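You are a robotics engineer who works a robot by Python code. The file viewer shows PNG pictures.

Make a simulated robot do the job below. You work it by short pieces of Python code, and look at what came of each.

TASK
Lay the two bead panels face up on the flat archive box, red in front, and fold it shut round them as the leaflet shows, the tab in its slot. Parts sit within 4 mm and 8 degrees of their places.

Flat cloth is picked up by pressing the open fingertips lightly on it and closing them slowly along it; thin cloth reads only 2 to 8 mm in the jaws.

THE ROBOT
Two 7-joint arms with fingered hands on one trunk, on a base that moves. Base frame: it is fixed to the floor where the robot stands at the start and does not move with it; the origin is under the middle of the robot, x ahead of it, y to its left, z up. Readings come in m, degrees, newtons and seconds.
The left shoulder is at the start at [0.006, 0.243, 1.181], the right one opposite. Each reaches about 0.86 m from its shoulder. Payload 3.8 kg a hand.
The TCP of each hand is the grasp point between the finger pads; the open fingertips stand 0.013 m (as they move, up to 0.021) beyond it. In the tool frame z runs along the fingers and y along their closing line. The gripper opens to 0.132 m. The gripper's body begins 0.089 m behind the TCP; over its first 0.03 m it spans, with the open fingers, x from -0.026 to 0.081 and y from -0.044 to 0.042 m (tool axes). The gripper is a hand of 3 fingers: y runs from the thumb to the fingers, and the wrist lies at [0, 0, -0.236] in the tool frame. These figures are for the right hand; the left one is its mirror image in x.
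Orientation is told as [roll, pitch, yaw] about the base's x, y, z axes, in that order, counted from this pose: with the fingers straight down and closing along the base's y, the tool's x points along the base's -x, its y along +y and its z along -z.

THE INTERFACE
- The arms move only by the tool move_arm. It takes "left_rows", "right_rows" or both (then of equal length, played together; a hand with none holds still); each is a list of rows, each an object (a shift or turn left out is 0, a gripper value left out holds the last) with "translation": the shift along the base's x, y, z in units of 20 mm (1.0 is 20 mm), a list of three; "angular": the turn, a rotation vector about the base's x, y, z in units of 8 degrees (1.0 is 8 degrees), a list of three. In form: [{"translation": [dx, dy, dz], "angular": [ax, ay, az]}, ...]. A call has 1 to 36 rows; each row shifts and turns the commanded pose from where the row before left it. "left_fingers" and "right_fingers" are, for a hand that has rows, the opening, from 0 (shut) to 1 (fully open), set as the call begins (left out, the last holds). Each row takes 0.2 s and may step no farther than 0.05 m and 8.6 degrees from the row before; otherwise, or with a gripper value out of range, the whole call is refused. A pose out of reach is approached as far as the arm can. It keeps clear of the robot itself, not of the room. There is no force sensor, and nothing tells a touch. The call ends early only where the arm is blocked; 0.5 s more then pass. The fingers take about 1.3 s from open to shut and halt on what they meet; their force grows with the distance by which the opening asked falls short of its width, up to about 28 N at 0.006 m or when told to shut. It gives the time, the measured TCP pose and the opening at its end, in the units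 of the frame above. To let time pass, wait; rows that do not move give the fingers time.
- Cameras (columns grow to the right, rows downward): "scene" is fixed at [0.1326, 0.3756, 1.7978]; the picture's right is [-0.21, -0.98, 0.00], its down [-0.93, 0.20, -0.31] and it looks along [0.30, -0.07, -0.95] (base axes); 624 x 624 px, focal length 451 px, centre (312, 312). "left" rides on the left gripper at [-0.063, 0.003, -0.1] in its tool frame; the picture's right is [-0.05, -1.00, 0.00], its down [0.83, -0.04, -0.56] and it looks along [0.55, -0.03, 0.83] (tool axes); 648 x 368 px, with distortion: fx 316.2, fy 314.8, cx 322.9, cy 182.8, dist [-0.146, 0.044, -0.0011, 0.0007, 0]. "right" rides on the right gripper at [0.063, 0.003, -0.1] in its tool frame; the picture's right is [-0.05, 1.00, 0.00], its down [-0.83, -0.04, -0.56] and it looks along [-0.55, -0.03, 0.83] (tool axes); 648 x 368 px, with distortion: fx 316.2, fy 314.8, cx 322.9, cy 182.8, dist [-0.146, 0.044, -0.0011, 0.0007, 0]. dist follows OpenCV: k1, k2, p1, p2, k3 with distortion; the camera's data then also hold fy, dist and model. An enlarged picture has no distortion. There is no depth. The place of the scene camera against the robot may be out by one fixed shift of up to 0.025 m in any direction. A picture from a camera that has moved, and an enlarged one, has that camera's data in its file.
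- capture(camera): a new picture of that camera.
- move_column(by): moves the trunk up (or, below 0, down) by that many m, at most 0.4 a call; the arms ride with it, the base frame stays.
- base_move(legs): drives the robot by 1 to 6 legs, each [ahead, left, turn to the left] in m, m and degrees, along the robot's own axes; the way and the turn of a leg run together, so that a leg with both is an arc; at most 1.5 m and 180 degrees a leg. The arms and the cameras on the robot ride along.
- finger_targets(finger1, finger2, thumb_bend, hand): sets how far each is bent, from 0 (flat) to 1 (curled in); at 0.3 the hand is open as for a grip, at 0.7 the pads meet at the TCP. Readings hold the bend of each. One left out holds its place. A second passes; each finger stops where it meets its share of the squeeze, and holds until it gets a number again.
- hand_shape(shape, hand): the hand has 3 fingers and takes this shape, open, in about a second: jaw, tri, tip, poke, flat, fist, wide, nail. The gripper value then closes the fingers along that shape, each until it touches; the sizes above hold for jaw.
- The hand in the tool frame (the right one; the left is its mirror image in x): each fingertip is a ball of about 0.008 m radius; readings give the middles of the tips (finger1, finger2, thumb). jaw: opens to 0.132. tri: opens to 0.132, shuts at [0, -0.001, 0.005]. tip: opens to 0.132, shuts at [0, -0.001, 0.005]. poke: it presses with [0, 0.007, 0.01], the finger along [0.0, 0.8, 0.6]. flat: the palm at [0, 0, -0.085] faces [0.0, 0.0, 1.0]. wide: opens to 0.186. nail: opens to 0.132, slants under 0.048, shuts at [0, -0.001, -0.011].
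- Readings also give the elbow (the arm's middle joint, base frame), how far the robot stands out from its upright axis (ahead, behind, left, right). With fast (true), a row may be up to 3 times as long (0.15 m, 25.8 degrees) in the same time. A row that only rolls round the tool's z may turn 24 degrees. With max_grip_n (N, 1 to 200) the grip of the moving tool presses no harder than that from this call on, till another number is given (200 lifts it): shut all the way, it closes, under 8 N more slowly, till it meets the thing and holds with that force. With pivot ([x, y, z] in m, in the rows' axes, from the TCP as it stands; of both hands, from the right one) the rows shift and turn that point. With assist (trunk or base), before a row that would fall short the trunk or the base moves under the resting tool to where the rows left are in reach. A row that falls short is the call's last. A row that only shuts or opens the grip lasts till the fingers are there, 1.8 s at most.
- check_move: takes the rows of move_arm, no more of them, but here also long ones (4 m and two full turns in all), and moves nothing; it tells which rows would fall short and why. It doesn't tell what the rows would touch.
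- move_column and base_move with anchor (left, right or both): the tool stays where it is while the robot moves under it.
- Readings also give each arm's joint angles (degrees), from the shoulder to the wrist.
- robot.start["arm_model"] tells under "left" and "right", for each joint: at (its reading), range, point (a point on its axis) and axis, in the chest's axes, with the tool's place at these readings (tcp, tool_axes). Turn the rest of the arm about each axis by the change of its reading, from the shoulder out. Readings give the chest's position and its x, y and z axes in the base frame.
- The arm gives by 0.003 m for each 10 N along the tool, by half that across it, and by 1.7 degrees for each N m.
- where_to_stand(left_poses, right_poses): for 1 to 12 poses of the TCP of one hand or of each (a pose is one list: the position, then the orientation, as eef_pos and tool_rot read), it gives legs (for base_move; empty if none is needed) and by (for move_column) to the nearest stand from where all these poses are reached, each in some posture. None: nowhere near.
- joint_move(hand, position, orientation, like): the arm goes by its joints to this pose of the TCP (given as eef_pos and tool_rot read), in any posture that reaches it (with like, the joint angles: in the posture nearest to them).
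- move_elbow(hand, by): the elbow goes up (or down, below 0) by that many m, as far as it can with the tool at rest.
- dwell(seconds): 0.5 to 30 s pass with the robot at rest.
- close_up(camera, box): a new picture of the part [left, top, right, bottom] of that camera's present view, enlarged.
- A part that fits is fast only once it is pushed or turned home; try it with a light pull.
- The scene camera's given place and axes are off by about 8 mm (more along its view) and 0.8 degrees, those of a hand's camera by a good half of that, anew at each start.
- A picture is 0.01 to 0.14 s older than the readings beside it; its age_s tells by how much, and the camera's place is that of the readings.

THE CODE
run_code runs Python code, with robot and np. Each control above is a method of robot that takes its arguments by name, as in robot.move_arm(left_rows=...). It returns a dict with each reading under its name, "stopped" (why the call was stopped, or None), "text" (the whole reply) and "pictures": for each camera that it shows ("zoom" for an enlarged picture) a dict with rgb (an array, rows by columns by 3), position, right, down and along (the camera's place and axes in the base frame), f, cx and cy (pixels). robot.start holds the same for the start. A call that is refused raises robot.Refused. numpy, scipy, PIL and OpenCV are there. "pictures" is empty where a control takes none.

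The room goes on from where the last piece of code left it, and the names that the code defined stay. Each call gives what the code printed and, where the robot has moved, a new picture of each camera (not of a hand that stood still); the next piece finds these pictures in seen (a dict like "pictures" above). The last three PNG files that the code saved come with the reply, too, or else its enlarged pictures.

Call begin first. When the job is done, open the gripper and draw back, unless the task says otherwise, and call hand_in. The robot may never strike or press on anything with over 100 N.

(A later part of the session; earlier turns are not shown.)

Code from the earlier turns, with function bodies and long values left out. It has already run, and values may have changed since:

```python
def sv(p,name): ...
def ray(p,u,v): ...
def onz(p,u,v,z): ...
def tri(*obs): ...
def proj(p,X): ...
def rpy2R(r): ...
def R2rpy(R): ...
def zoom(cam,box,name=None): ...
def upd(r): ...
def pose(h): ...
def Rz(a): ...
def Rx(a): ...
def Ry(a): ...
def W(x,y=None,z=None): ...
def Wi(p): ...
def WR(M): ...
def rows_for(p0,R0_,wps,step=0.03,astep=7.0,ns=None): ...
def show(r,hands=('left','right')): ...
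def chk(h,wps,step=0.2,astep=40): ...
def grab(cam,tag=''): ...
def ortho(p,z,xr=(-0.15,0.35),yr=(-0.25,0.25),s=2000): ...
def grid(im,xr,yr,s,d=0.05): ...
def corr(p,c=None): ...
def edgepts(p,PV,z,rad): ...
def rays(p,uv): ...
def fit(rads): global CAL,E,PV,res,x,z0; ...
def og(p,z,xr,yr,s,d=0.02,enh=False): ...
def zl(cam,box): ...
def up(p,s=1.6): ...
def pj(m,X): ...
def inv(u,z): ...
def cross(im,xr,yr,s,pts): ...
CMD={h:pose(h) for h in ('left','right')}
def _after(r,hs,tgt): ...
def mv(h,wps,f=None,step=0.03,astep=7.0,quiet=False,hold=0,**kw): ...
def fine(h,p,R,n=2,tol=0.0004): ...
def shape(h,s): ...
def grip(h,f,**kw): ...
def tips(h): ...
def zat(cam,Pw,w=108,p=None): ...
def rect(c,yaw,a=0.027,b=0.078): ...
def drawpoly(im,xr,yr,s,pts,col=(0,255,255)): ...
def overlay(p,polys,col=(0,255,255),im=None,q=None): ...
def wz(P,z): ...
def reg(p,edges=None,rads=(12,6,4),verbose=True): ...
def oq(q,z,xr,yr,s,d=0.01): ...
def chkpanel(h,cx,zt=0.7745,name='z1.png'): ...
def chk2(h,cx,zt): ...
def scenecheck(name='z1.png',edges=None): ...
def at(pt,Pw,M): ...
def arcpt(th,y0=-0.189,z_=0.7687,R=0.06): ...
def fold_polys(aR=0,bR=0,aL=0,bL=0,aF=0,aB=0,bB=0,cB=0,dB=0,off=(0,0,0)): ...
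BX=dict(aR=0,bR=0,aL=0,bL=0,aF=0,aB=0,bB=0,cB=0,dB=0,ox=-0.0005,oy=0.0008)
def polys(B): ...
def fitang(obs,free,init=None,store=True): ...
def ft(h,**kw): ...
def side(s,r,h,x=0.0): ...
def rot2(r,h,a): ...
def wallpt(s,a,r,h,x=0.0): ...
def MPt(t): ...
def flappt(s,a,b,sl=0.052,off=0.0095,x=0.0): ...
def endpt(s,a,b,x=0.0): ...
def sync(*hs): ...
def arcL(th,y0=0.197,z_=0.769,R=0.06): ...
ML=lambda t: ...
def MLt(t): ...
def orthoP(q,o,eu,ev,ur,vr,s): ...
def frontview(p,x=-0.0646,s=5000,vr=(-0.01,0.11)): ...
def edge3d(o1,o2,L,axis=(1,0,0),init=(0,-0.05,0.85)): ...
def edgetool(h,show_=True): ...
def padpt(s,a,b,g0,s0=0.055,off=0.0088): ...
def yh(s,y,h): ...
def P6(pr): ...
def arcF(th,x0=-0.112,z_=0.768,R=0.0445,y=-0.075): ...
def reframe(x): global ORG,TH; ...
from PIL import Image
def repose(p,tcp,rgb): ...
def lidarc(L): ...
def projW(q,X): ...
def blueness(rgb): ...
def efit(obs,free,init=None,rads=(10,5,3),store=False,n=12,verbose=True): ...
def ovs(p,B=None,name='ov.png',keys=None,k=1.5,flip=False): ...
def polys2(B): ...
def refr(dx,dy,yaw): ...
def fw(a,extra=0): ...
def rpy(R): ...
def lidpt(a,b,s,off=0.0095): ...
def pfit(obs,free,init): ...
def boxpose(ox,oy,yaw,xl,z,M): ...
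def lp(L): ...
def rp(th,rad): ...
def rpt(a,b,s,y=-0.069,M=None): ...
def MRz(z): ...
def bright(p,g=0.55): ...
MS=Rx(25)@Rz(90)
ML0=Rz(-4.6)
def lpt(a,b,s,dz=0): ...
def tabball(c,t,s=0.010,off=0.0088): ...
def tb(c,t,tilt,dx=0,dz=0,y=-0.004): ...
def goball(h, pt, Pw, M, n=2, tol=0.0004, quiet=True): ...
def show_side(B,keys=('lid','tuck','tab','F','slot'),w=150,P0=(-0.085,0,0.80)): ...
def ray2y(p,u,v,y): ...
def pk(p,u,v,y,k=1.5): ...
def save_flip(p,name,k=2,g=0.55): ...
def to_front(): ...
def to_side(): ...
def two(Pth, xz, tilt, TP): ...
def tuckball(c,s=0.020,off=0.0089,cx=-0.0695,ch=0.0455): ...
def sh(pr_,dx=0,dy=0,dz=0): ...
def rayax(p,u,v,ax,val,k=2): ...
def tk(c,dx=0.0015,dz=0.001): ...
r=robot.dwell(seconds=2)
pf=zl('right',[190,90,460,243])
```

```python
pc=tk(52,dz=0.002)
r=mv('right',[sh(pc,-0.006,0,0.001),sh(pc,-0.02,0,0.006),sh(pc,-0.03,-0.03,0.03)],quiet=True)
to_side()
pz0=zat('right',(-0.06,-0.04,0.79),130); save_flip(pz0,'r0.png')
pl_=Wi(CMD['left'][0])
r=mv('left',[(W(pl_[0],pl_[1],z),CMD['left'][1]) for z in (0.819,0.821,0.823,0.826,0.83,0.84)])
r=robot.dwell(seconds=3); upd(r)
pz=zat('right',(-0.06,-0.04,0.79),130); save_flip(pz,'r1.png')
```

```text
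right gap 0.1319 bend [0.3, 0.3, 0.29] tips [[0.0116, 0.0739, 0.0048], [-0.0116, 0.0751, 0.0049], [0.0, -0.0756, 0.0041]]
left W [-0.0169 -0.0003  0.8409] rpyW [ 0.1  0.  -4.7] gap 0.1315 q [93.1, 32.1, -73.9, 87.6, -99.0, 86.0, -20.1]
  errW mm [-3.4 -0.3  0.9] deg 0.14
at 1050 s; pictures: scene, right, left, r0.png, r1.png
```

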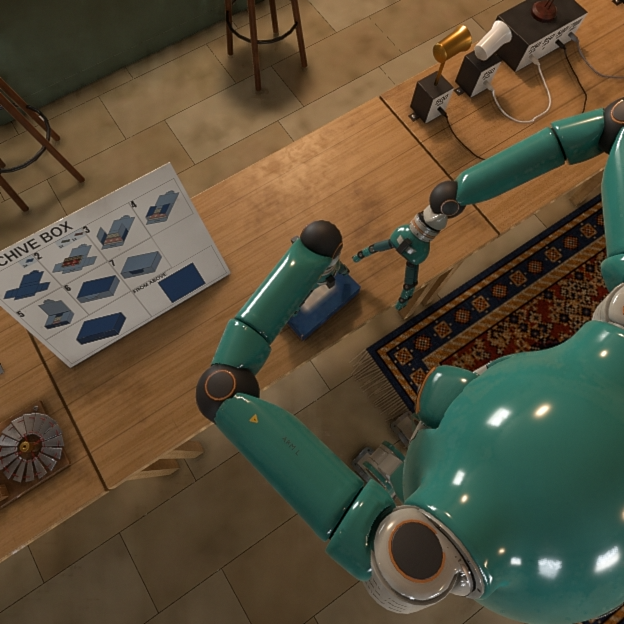

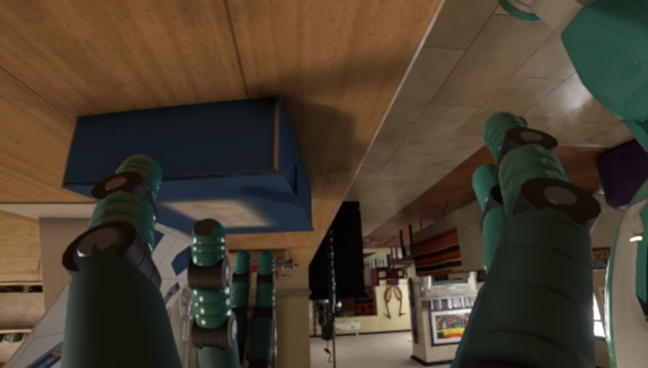

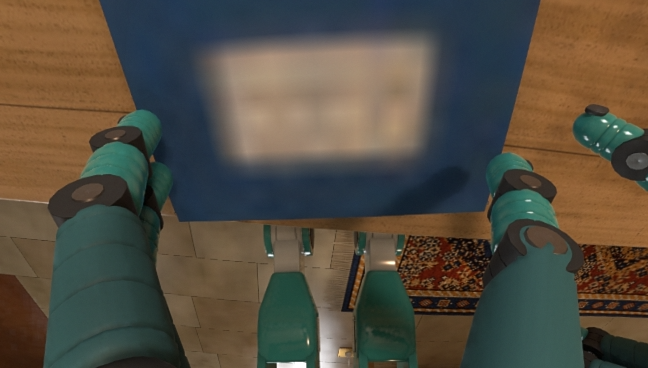

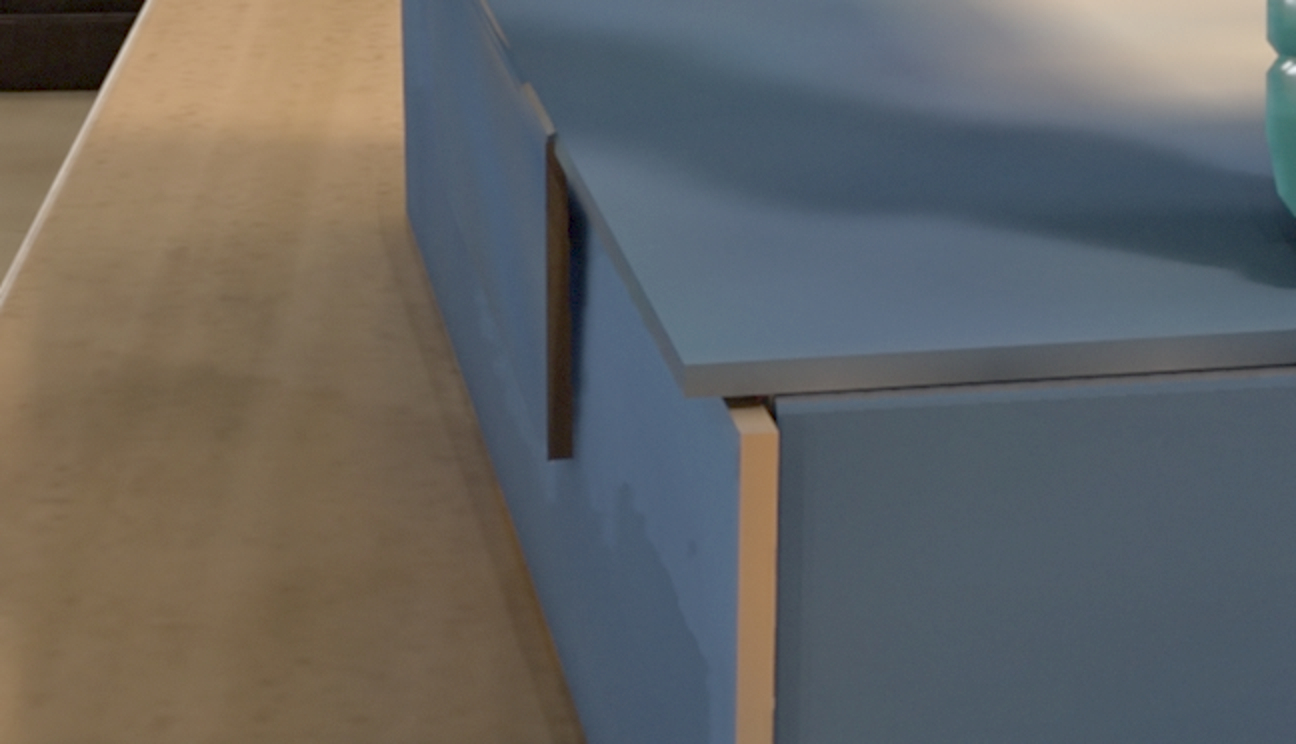

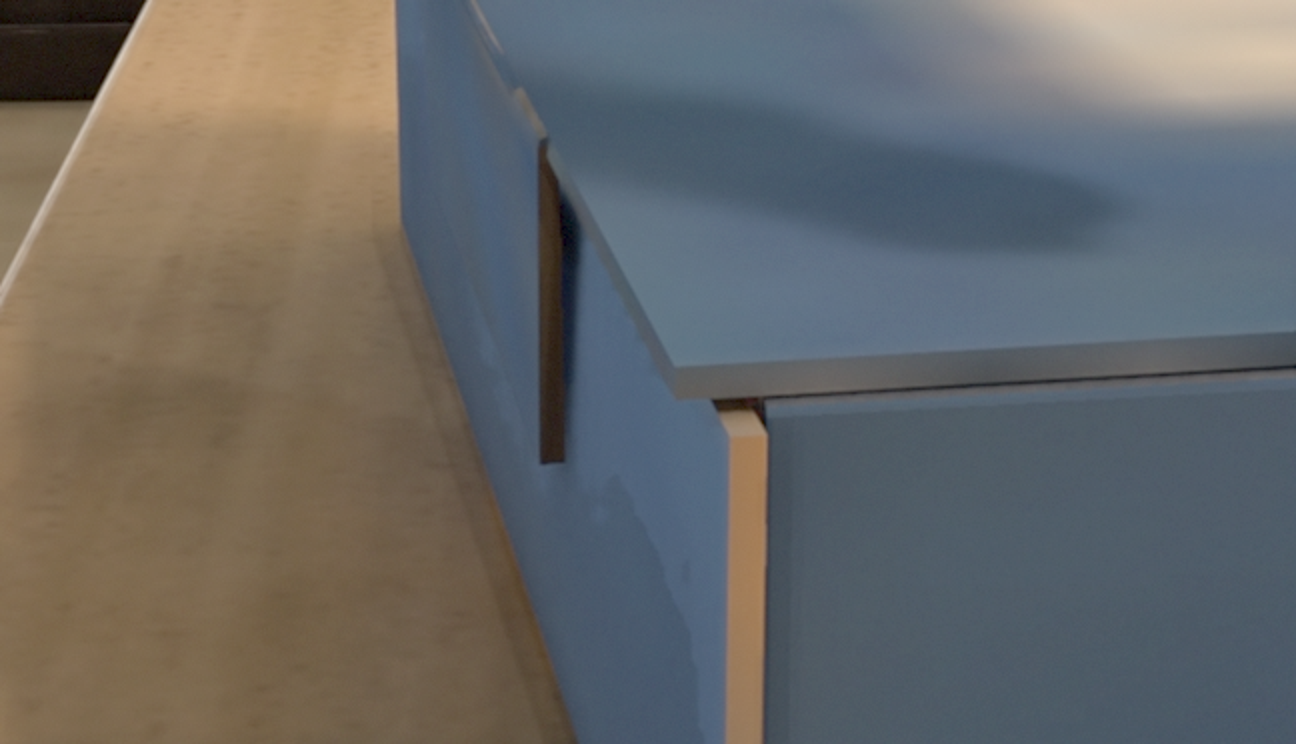

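```python
r=mv('left',[(W(-0.0135,0,0.90),WR(ML0)),(W(-0.04,0.12,0.92),WR(Rz(45))),(W(-0.06,0.22,0.88),WR(Rz(90))),(W(-0.02,0.20,0.84),WR(Rx(-25)@Rz(90)))])
r=mv('right',[(W(-0.06,-0.19,0.84),WR(MS)),(W(0.0,-0.20,0.84),WR(MS))])
BX.update(aB=91,bB=89.5,aF=90.5,cB=90,dB=90)
ps=zl('scene',[245,225,385,365])
B1=efit([(ps,[('lid',0,1),('lid',1,2),('F',0,1),('Lw',0,1)])],['ox','oy','yaw'],init=dict(ox=0.003))
ovs(ps,B1,keys=['lid','F','tuck','slot','Lw'])
p0=dict(robot.start['pictures']['scene']); p0['cam']='scene'
B00=dict(BX,aR=0,bR=0,aL=0,bL=0,aF=0,aB=0,bB=0,cB=0,dB=0)
E0=[('lid',1,2),('lid',3,0),('lid',2,3,0.03,0.22),('lid',2,3,0.78,0.97),('F',2,3),('Rf',2,3),('Lf',2,3),('Rw',1,2),('Rw',3,0),('Lw',1,2),('Lw',3,0)]
B0=efit([(p0,E0)],['ox','oy','yaw'],init=dict(B00,ox=0.025,oy=-0.004,yaw=1.2),rads=(5,3,2))
im=overlay(p0,list(polys2(B0).values())); Image.fromarray(im[170:390,200:420]).resize((880,880)).save('ov2.png')
```

```text
left W [-0.0203  0.2004  0.8418] rpyW [-0.1 25.3 89.9] gap 0.1315 q [68.3, 71.5, -58.4, 101.8, -79.6, 64.6, 39.4]
  errW mm [-0.3  0.4  1.8] deg 0.32
right W [ 0.0017 -0.2006  0.8372] rpyW [  0.1 -24.6  90. ] gap 0.1319 q [102.1, 70.8, -105.0, 97.1, 122.3, -45.1, -150.8]
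  errW mm [ 1.7 -0.6 -2.8] deg 0.41
efit 48 {'ox': 2.12, 'oy': 2.57, 'yaw': 1.27} med mm 0.6
efit 129 {'ox': 21.39, 'oy': -4.43, 'yaw': -1.15} med mm 1.3
at 1057 s; pictures: scene, right, left, ov.png, ov2.png
```

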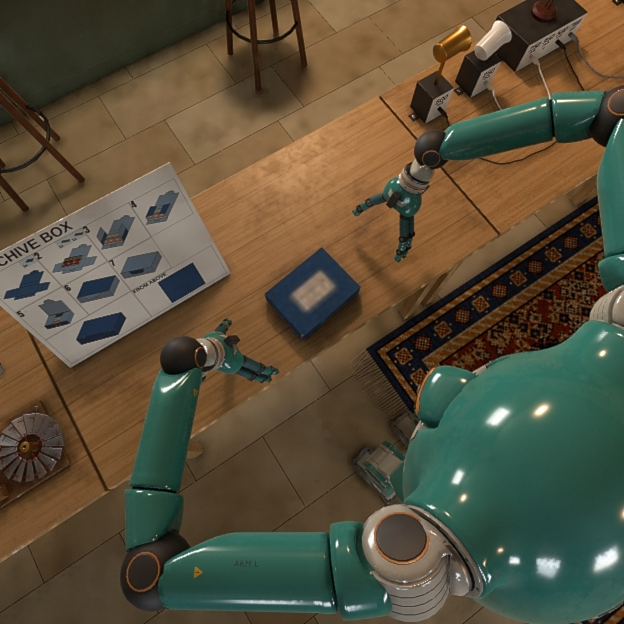

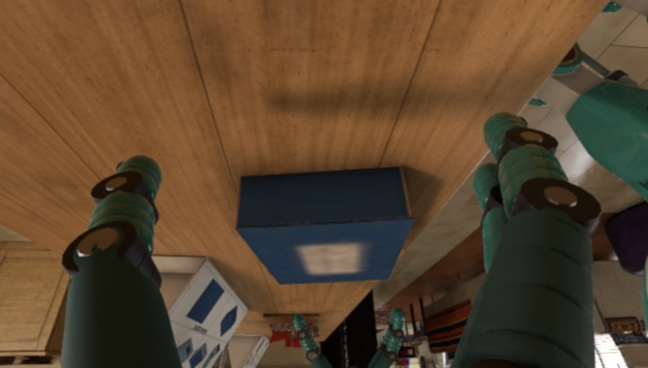

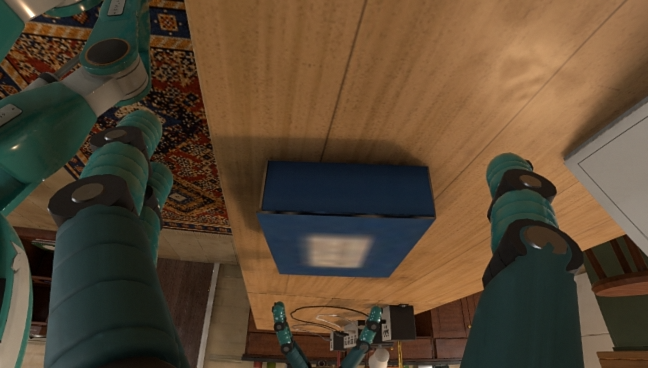

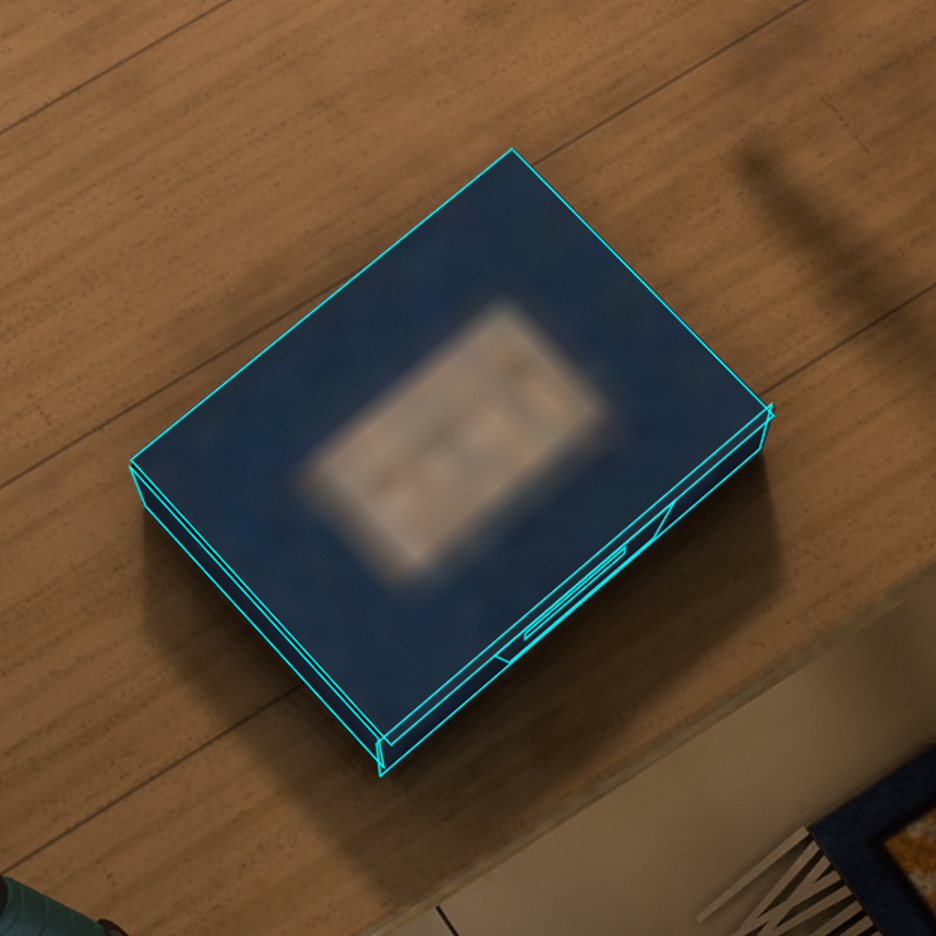

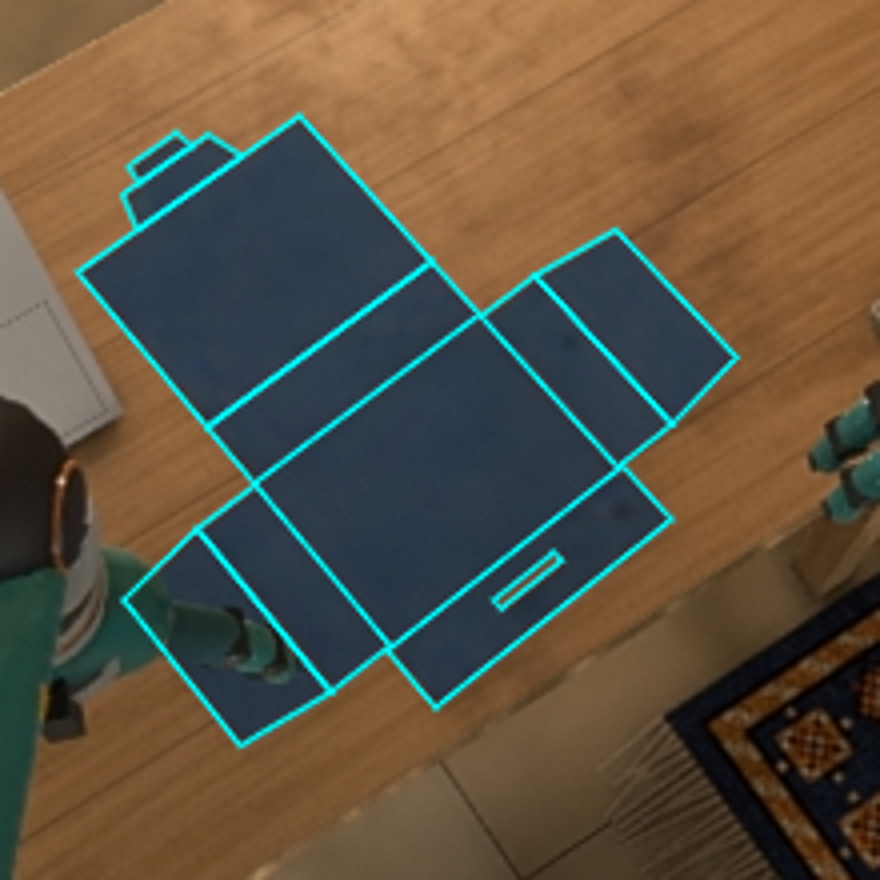

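```python
MP=Ry(-18)@Rz(4.6)
mid=(np.array([-0.012,0.074,0.005])+np.array([0,-0.075,0.004]))/2
def pushpose(ox,oy,yaw,xl,z=0.787):
    v=Rz(yaw)@np.array([xl,0,0]); return at(mid,(ox+v[0],oy+v[1],z),Rz(yaw)@MP)
wr=[(W(-0.06,-0.19,0.87),WR(Rz(60))),(W(-0.12,-0.10,0.88),WR(Ry(-10)@Rz(10))),pushpose(0.002,0.0026,1.27,-0.10,0.85),pushpose(0.002,0.0026,1.27,-0.09),pushpose(0.002,0.0026,1.27,-0.081)]
c=chk('right',wr)
if 'every row' in c['text']:
    r=mv('right',wr); print(tips('right'))
    pf=zl('right',[130,90,520,310]); save_flip(pf,'r0.png',k=2)
```

```text
every row is in reach
right fingertips at the last pose, as now bent (base frame): [[0.357, 0.304, 0.78], [0.376, 0.317, 0.787], [0.449, 0.187, 0.788]]
right W [-0.0847 -0.0007  0.7875] rpyW [ -1.5 -17.7   6.2] gap 0.1319 q [121.2, 24.0, -119.8, 111.4, 67.1, -50.3, 27.0]
  errW mm [ 1.4 -1.4 -1.9] deg 0.26
[[-0.1016  0.0716  0.7776]
 [-0.0797  0.0752  0.7845]
 [-0.0759 -0.0759  0.7855]]
at 1061 s; pictures: scene, right, r0.png
```

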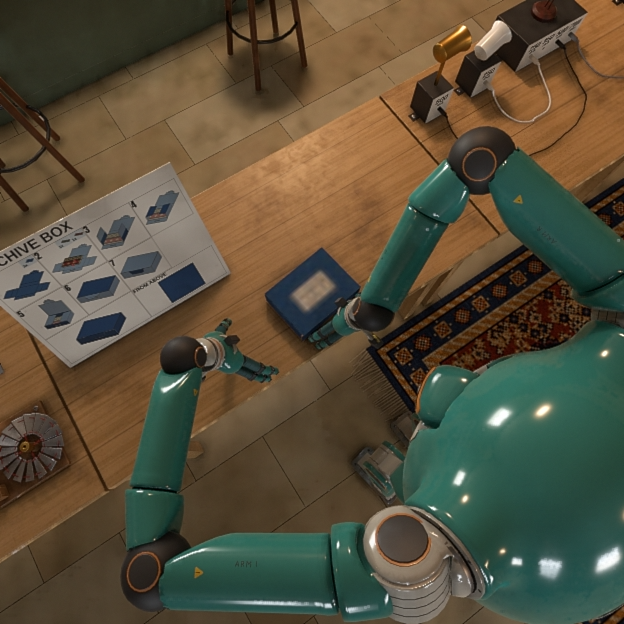

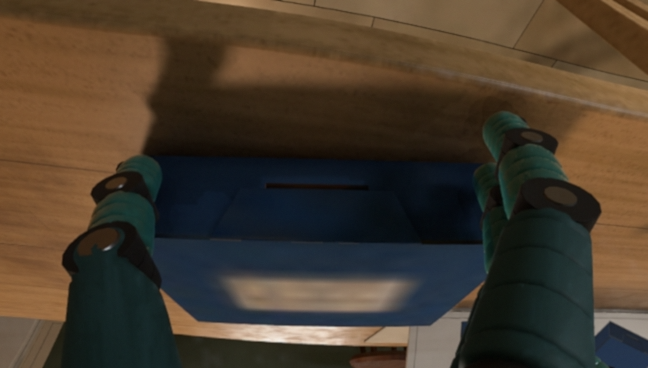

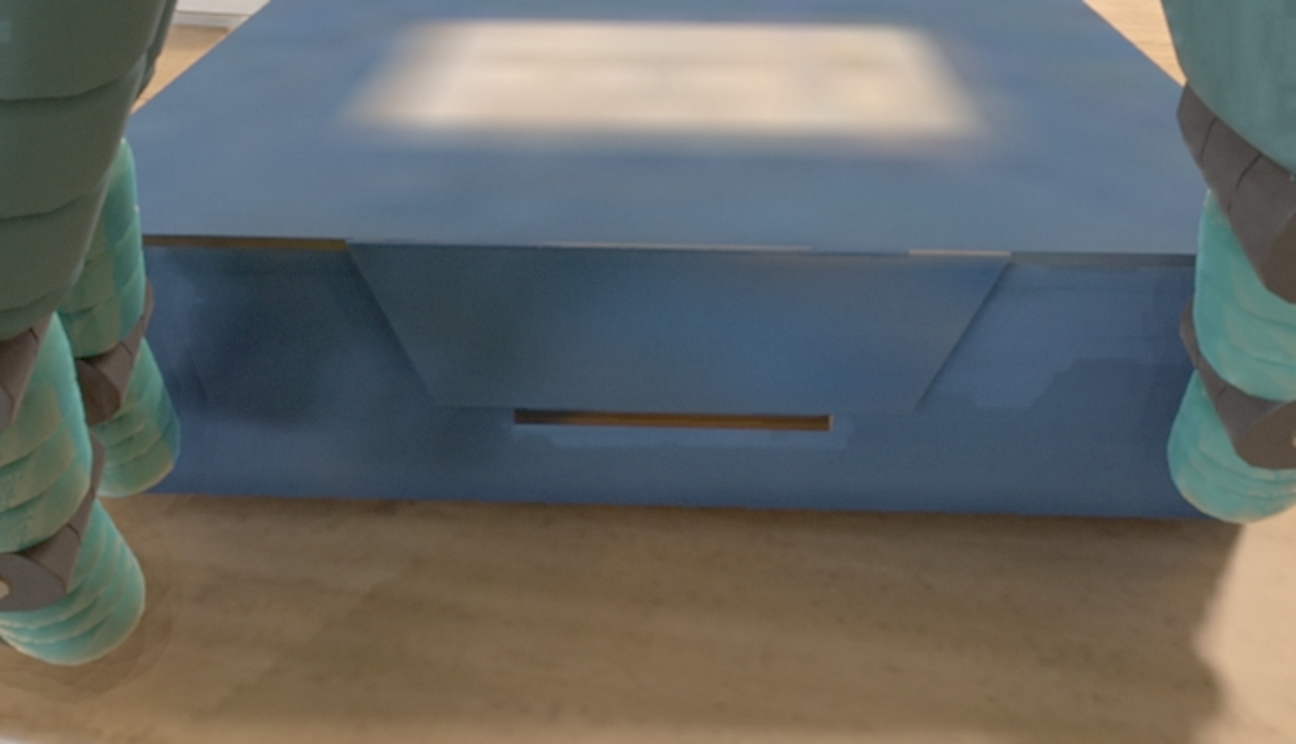

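```python
wr=[pushpose(0.002,0.0036,1.0,-0.078),pushpose(0.002,0.0036,1.0,-0.076)]+[pushpose(0.002+0.0185*t,0.0036-0.008*t,1.0-2.4*t,-0.0755) for t in np.linspace(0.06,1,16)]
r=mv('right',wr); print(tips('right'))
r=mv('right',[pushpose(0.0205,-0.0044,-1.4,-0.082),pushpose(0.0205,-0.0044,-1.4,-0.10,0.795),pushpose(0.0205,-0.0044,-1.4,-0.125,0.83)],quiet=True)
pf=zl('right',[130,110,520,330]); save_flip(pf,'r0.png',k=2)
r=mv('right',[(W(-0.12,-0.12,0.88),WR(Ry(-10)@Rz(10))),(W(-0.06,-0.20,0.87),WR(Rz(60))),(W(-0.055,-0.19,0.83),WR(MS))],quiet=True)
ps=zl('scene',[245,215,385,355])
B1=efit([(ps,[('lid',0,1),('lid',1,2),('F',0,1),('Lw',0,1)])],['ox','oy','yaw'],init=dict(ox=0.021,oy=-0.003,yaw=-1))
ovs(ps,B1,keys=['lid','F','tuck','slot','Lw'])
```

```text
right W [-0.0619 -0.0053  0.7878] rpyW [ -1.4 -17.6   3.5] gap 0.1319 q [120.5, 24.8, -119.7, 107.1, 70.6, -49.6, 23.5]
  errW mm [ 0.2 -2.9 -1.6] deg 0.36
[[-0.0754  0.0678  0.778 ]
 [-0.0534  0.0703  0.7849]
 [-0.0566 -0.0803  0.7855]]
efit 48 {'ox': 21.28, 'oy': -1.86, 'yaw': -0.54} med mm 0.54
at 1070 s; pictures: scene, right, r0.png, ov.png
```

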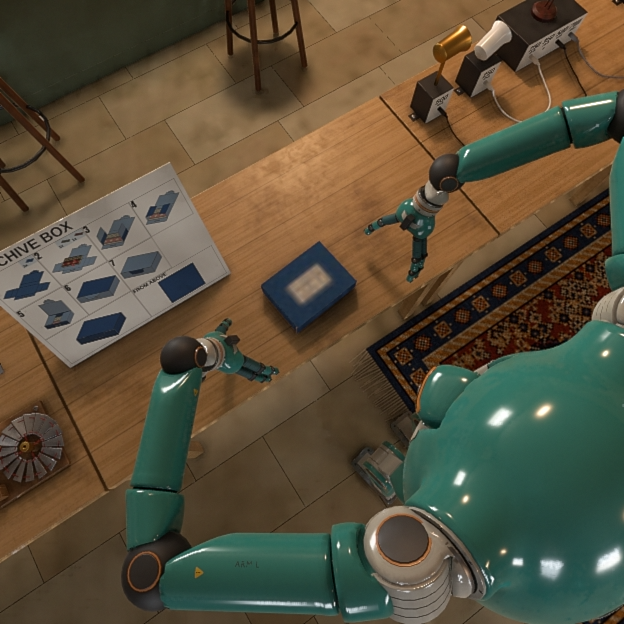

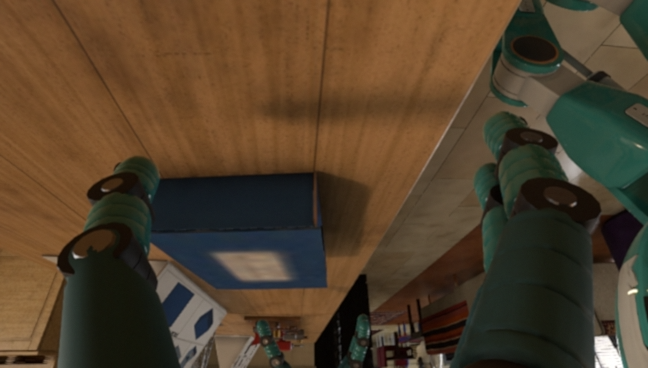

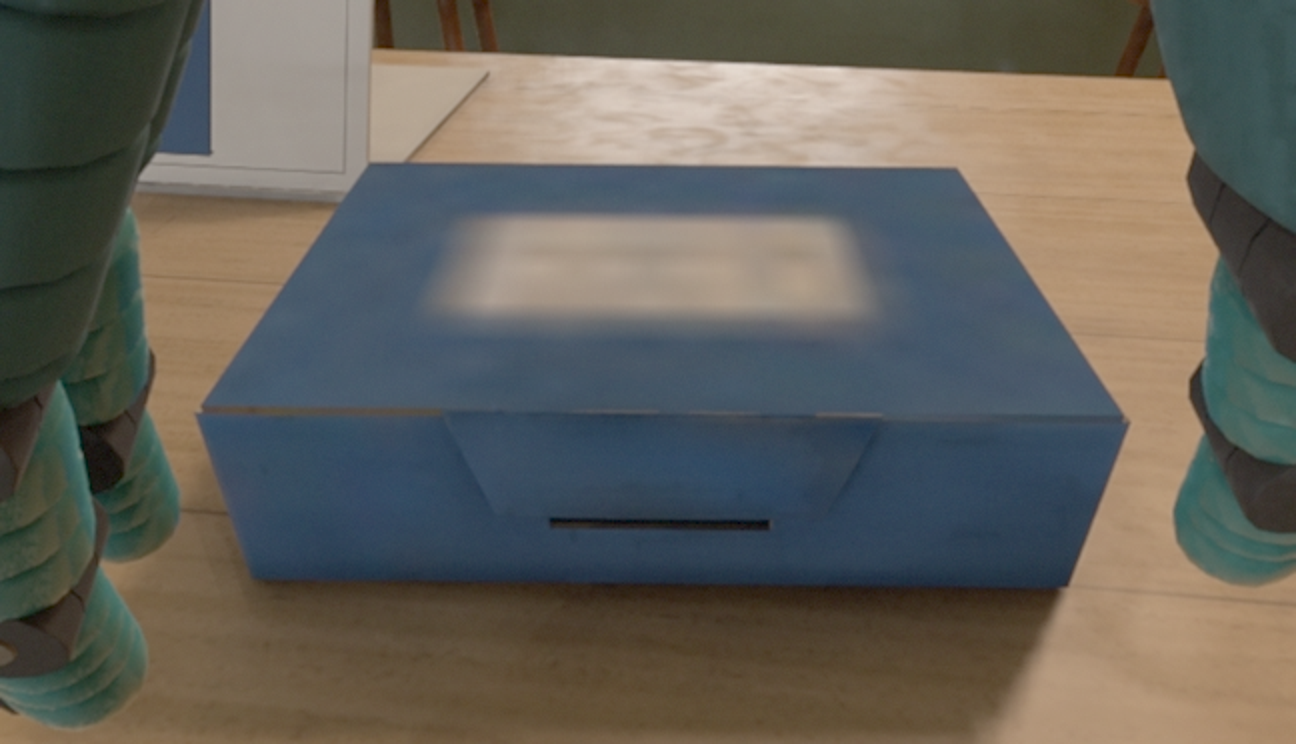

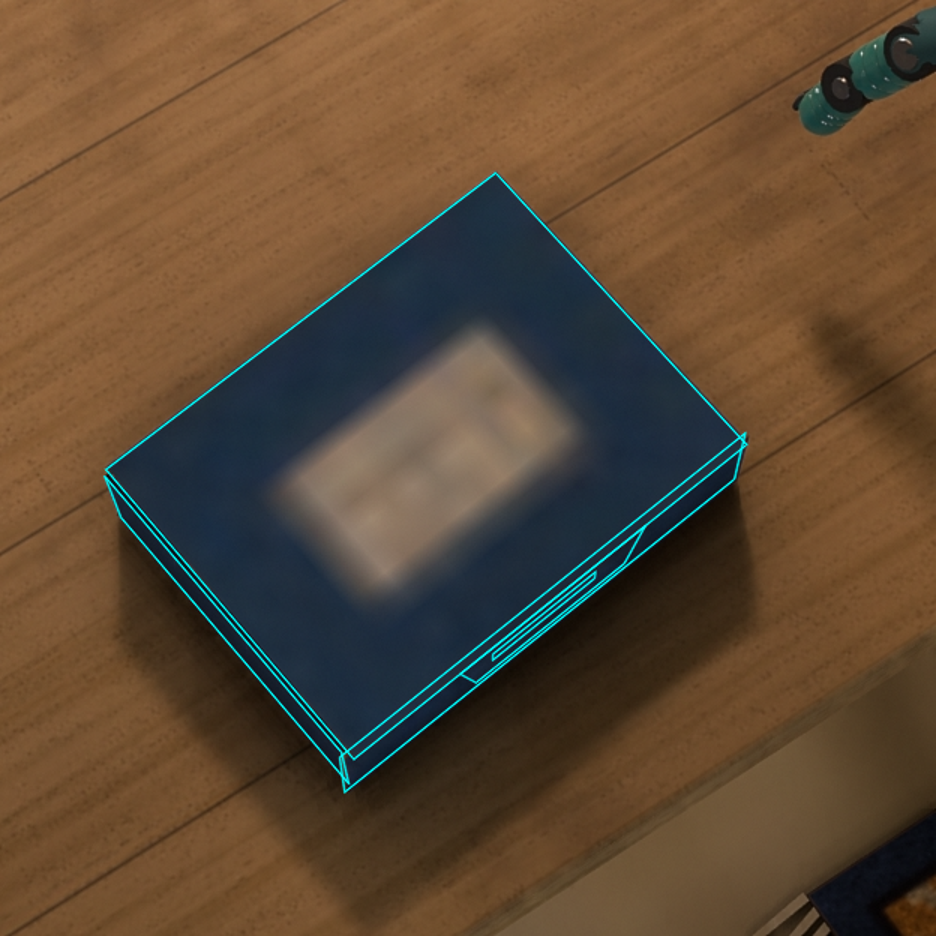

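```python
r=robot.dwell(seconds=30); upd(r)
BX.update(B1)
pr=zat('right',(0.0,-0.06,0.79),230); save_flip(pr,'r0.png',k=2)
pl=zat('left',(0.02,0.06,0.79),260); save_flip(pl,'l0.png',k=2)
```

```text
at 1100 s; pictures: scene, r0.png, l0.png
```

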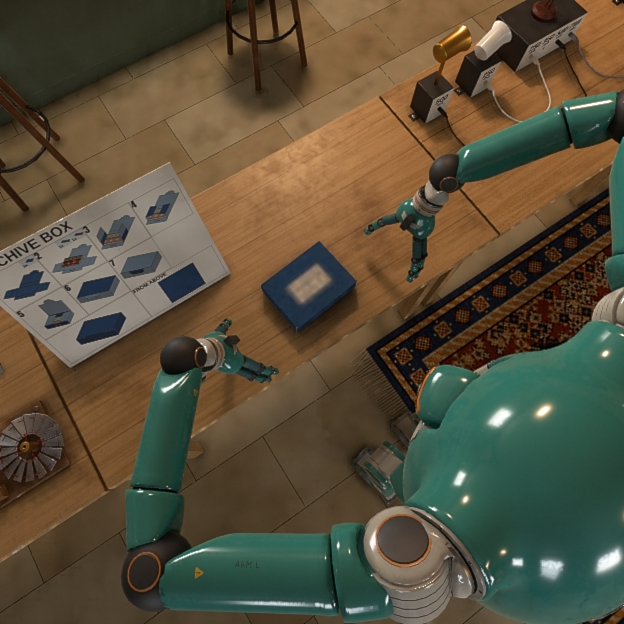

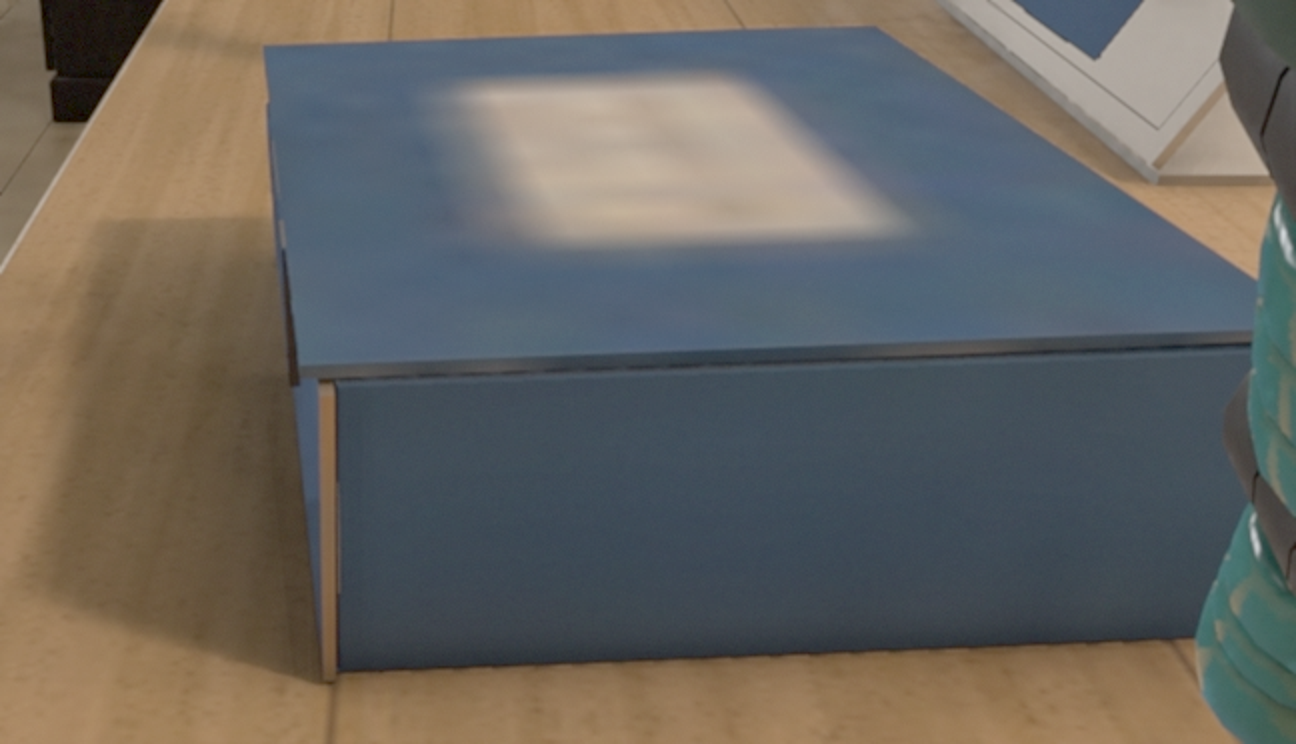

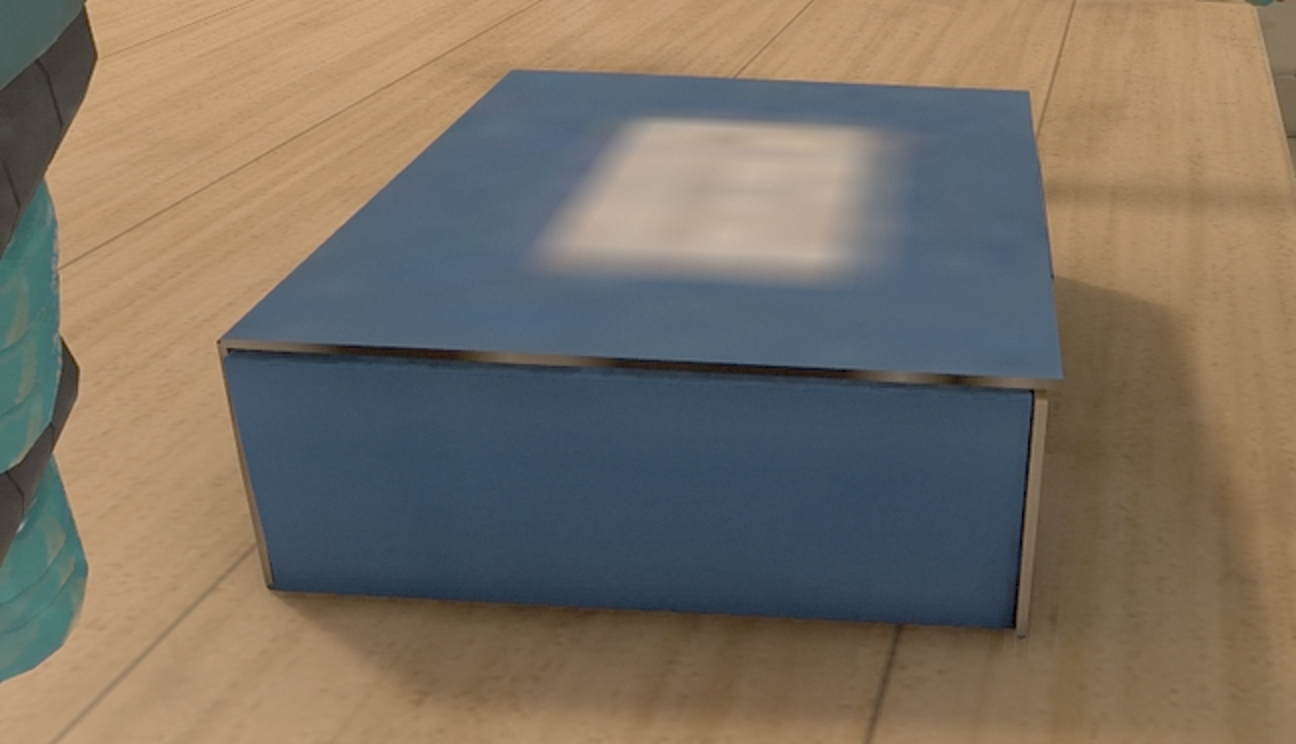

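```python
wl=[(W(-0.08,0.24,0.93),WR(Rz(90))),(W(-0.14,0.28,0.98),WR(Rz(90)))]
wr=[(W(-0.09,-0.24,0.93),WR(Rz(70))),(W(-0.14,-0.28,0.98),WR(Rz(60)))]
c1=chk('left',wl); c2=chk('right',wr)
if 'every row' in c1['text']: r=mv('left',wl)
if 'every row' in c2['text']: r=mv('right',wr)
pe=grab('scene')
Image.fromarray(np.hstack([robot.start['pictures']['scene']['rgb'],pe['rgb']])).save('cmp.png')
```

```text
every row is in reach
left fingertips at the last pose, as now bent (base frame): [[0.158, 0.446, 0.973], [0.169, 0.425, 0.974], [0.295, 0.506, 0.974]]
every row is in reach
right fingertips at the last pose, as now bent (base frame): [[0.414, -0.034, 0.975], [0.415, -0.01, 0.976], [0.564, -0.028, 0.976]]
left W [-0.14    0.2795  0.9821] rpyW [ 0.1  0.  90. ] gap 0.1315 q [82.8, 92.4, -54.5, 130.9, -77.0, 89.5, 60.1]
  errW mm [-0.  -0.5  2.1] deg 0.1
right W [-0.1373 -0.2814  0.9772] rpyW [ 0.3  0.1 60.2] gap 0.1319 q [133.6, 90.6, -118.1, 130.5, 105.4, -70.9, -92.9]
  errW mm [ 2.7 -1.4 -2.8] deg 0.37
at 1104 s; pictures: scene, right, left, cmp.png
```

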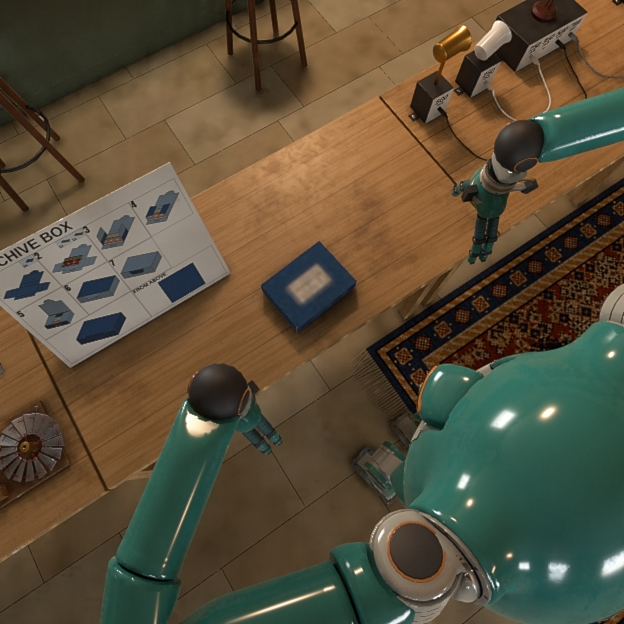

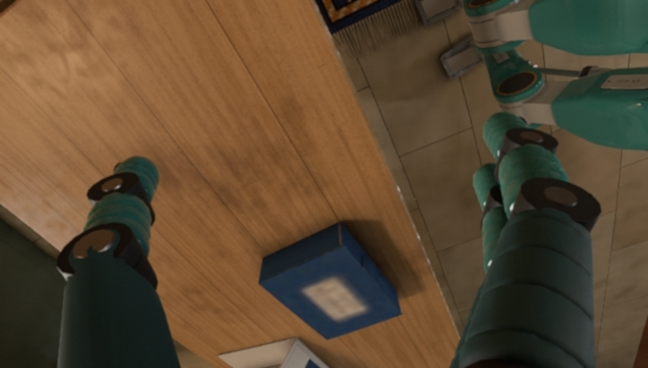

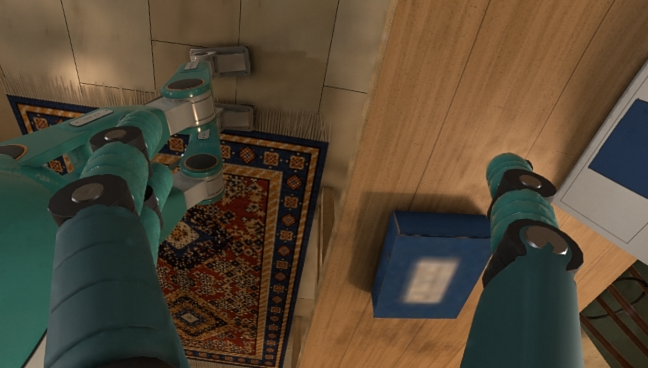

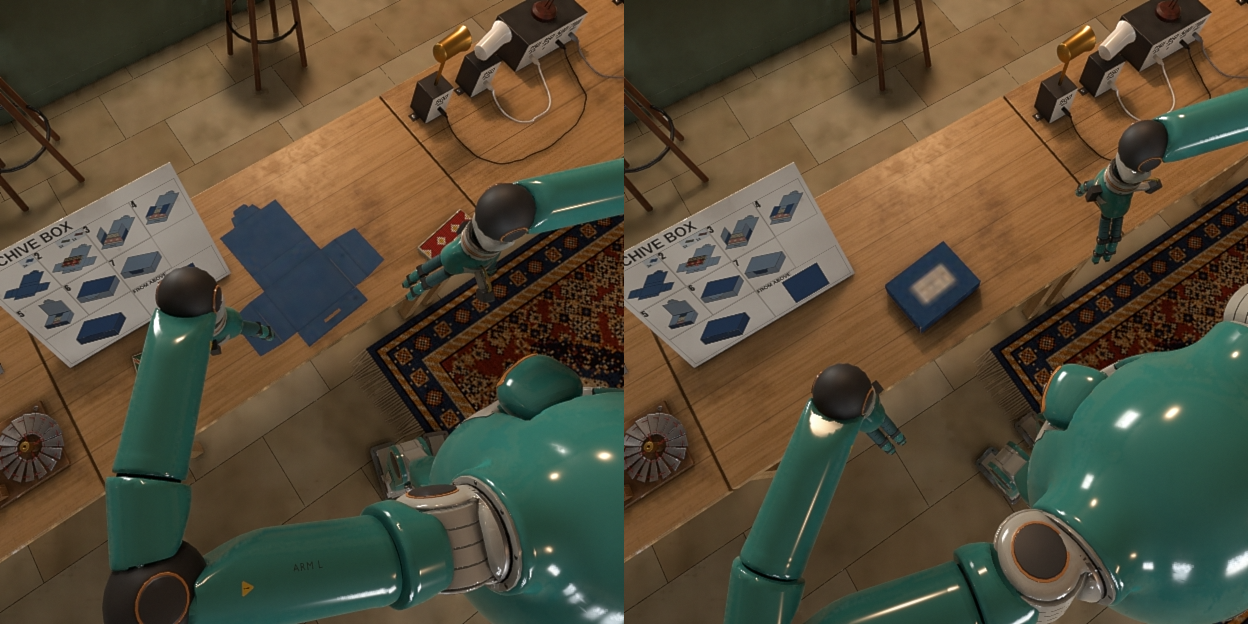

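Request:
hand_in()

```text
Handed in.
```

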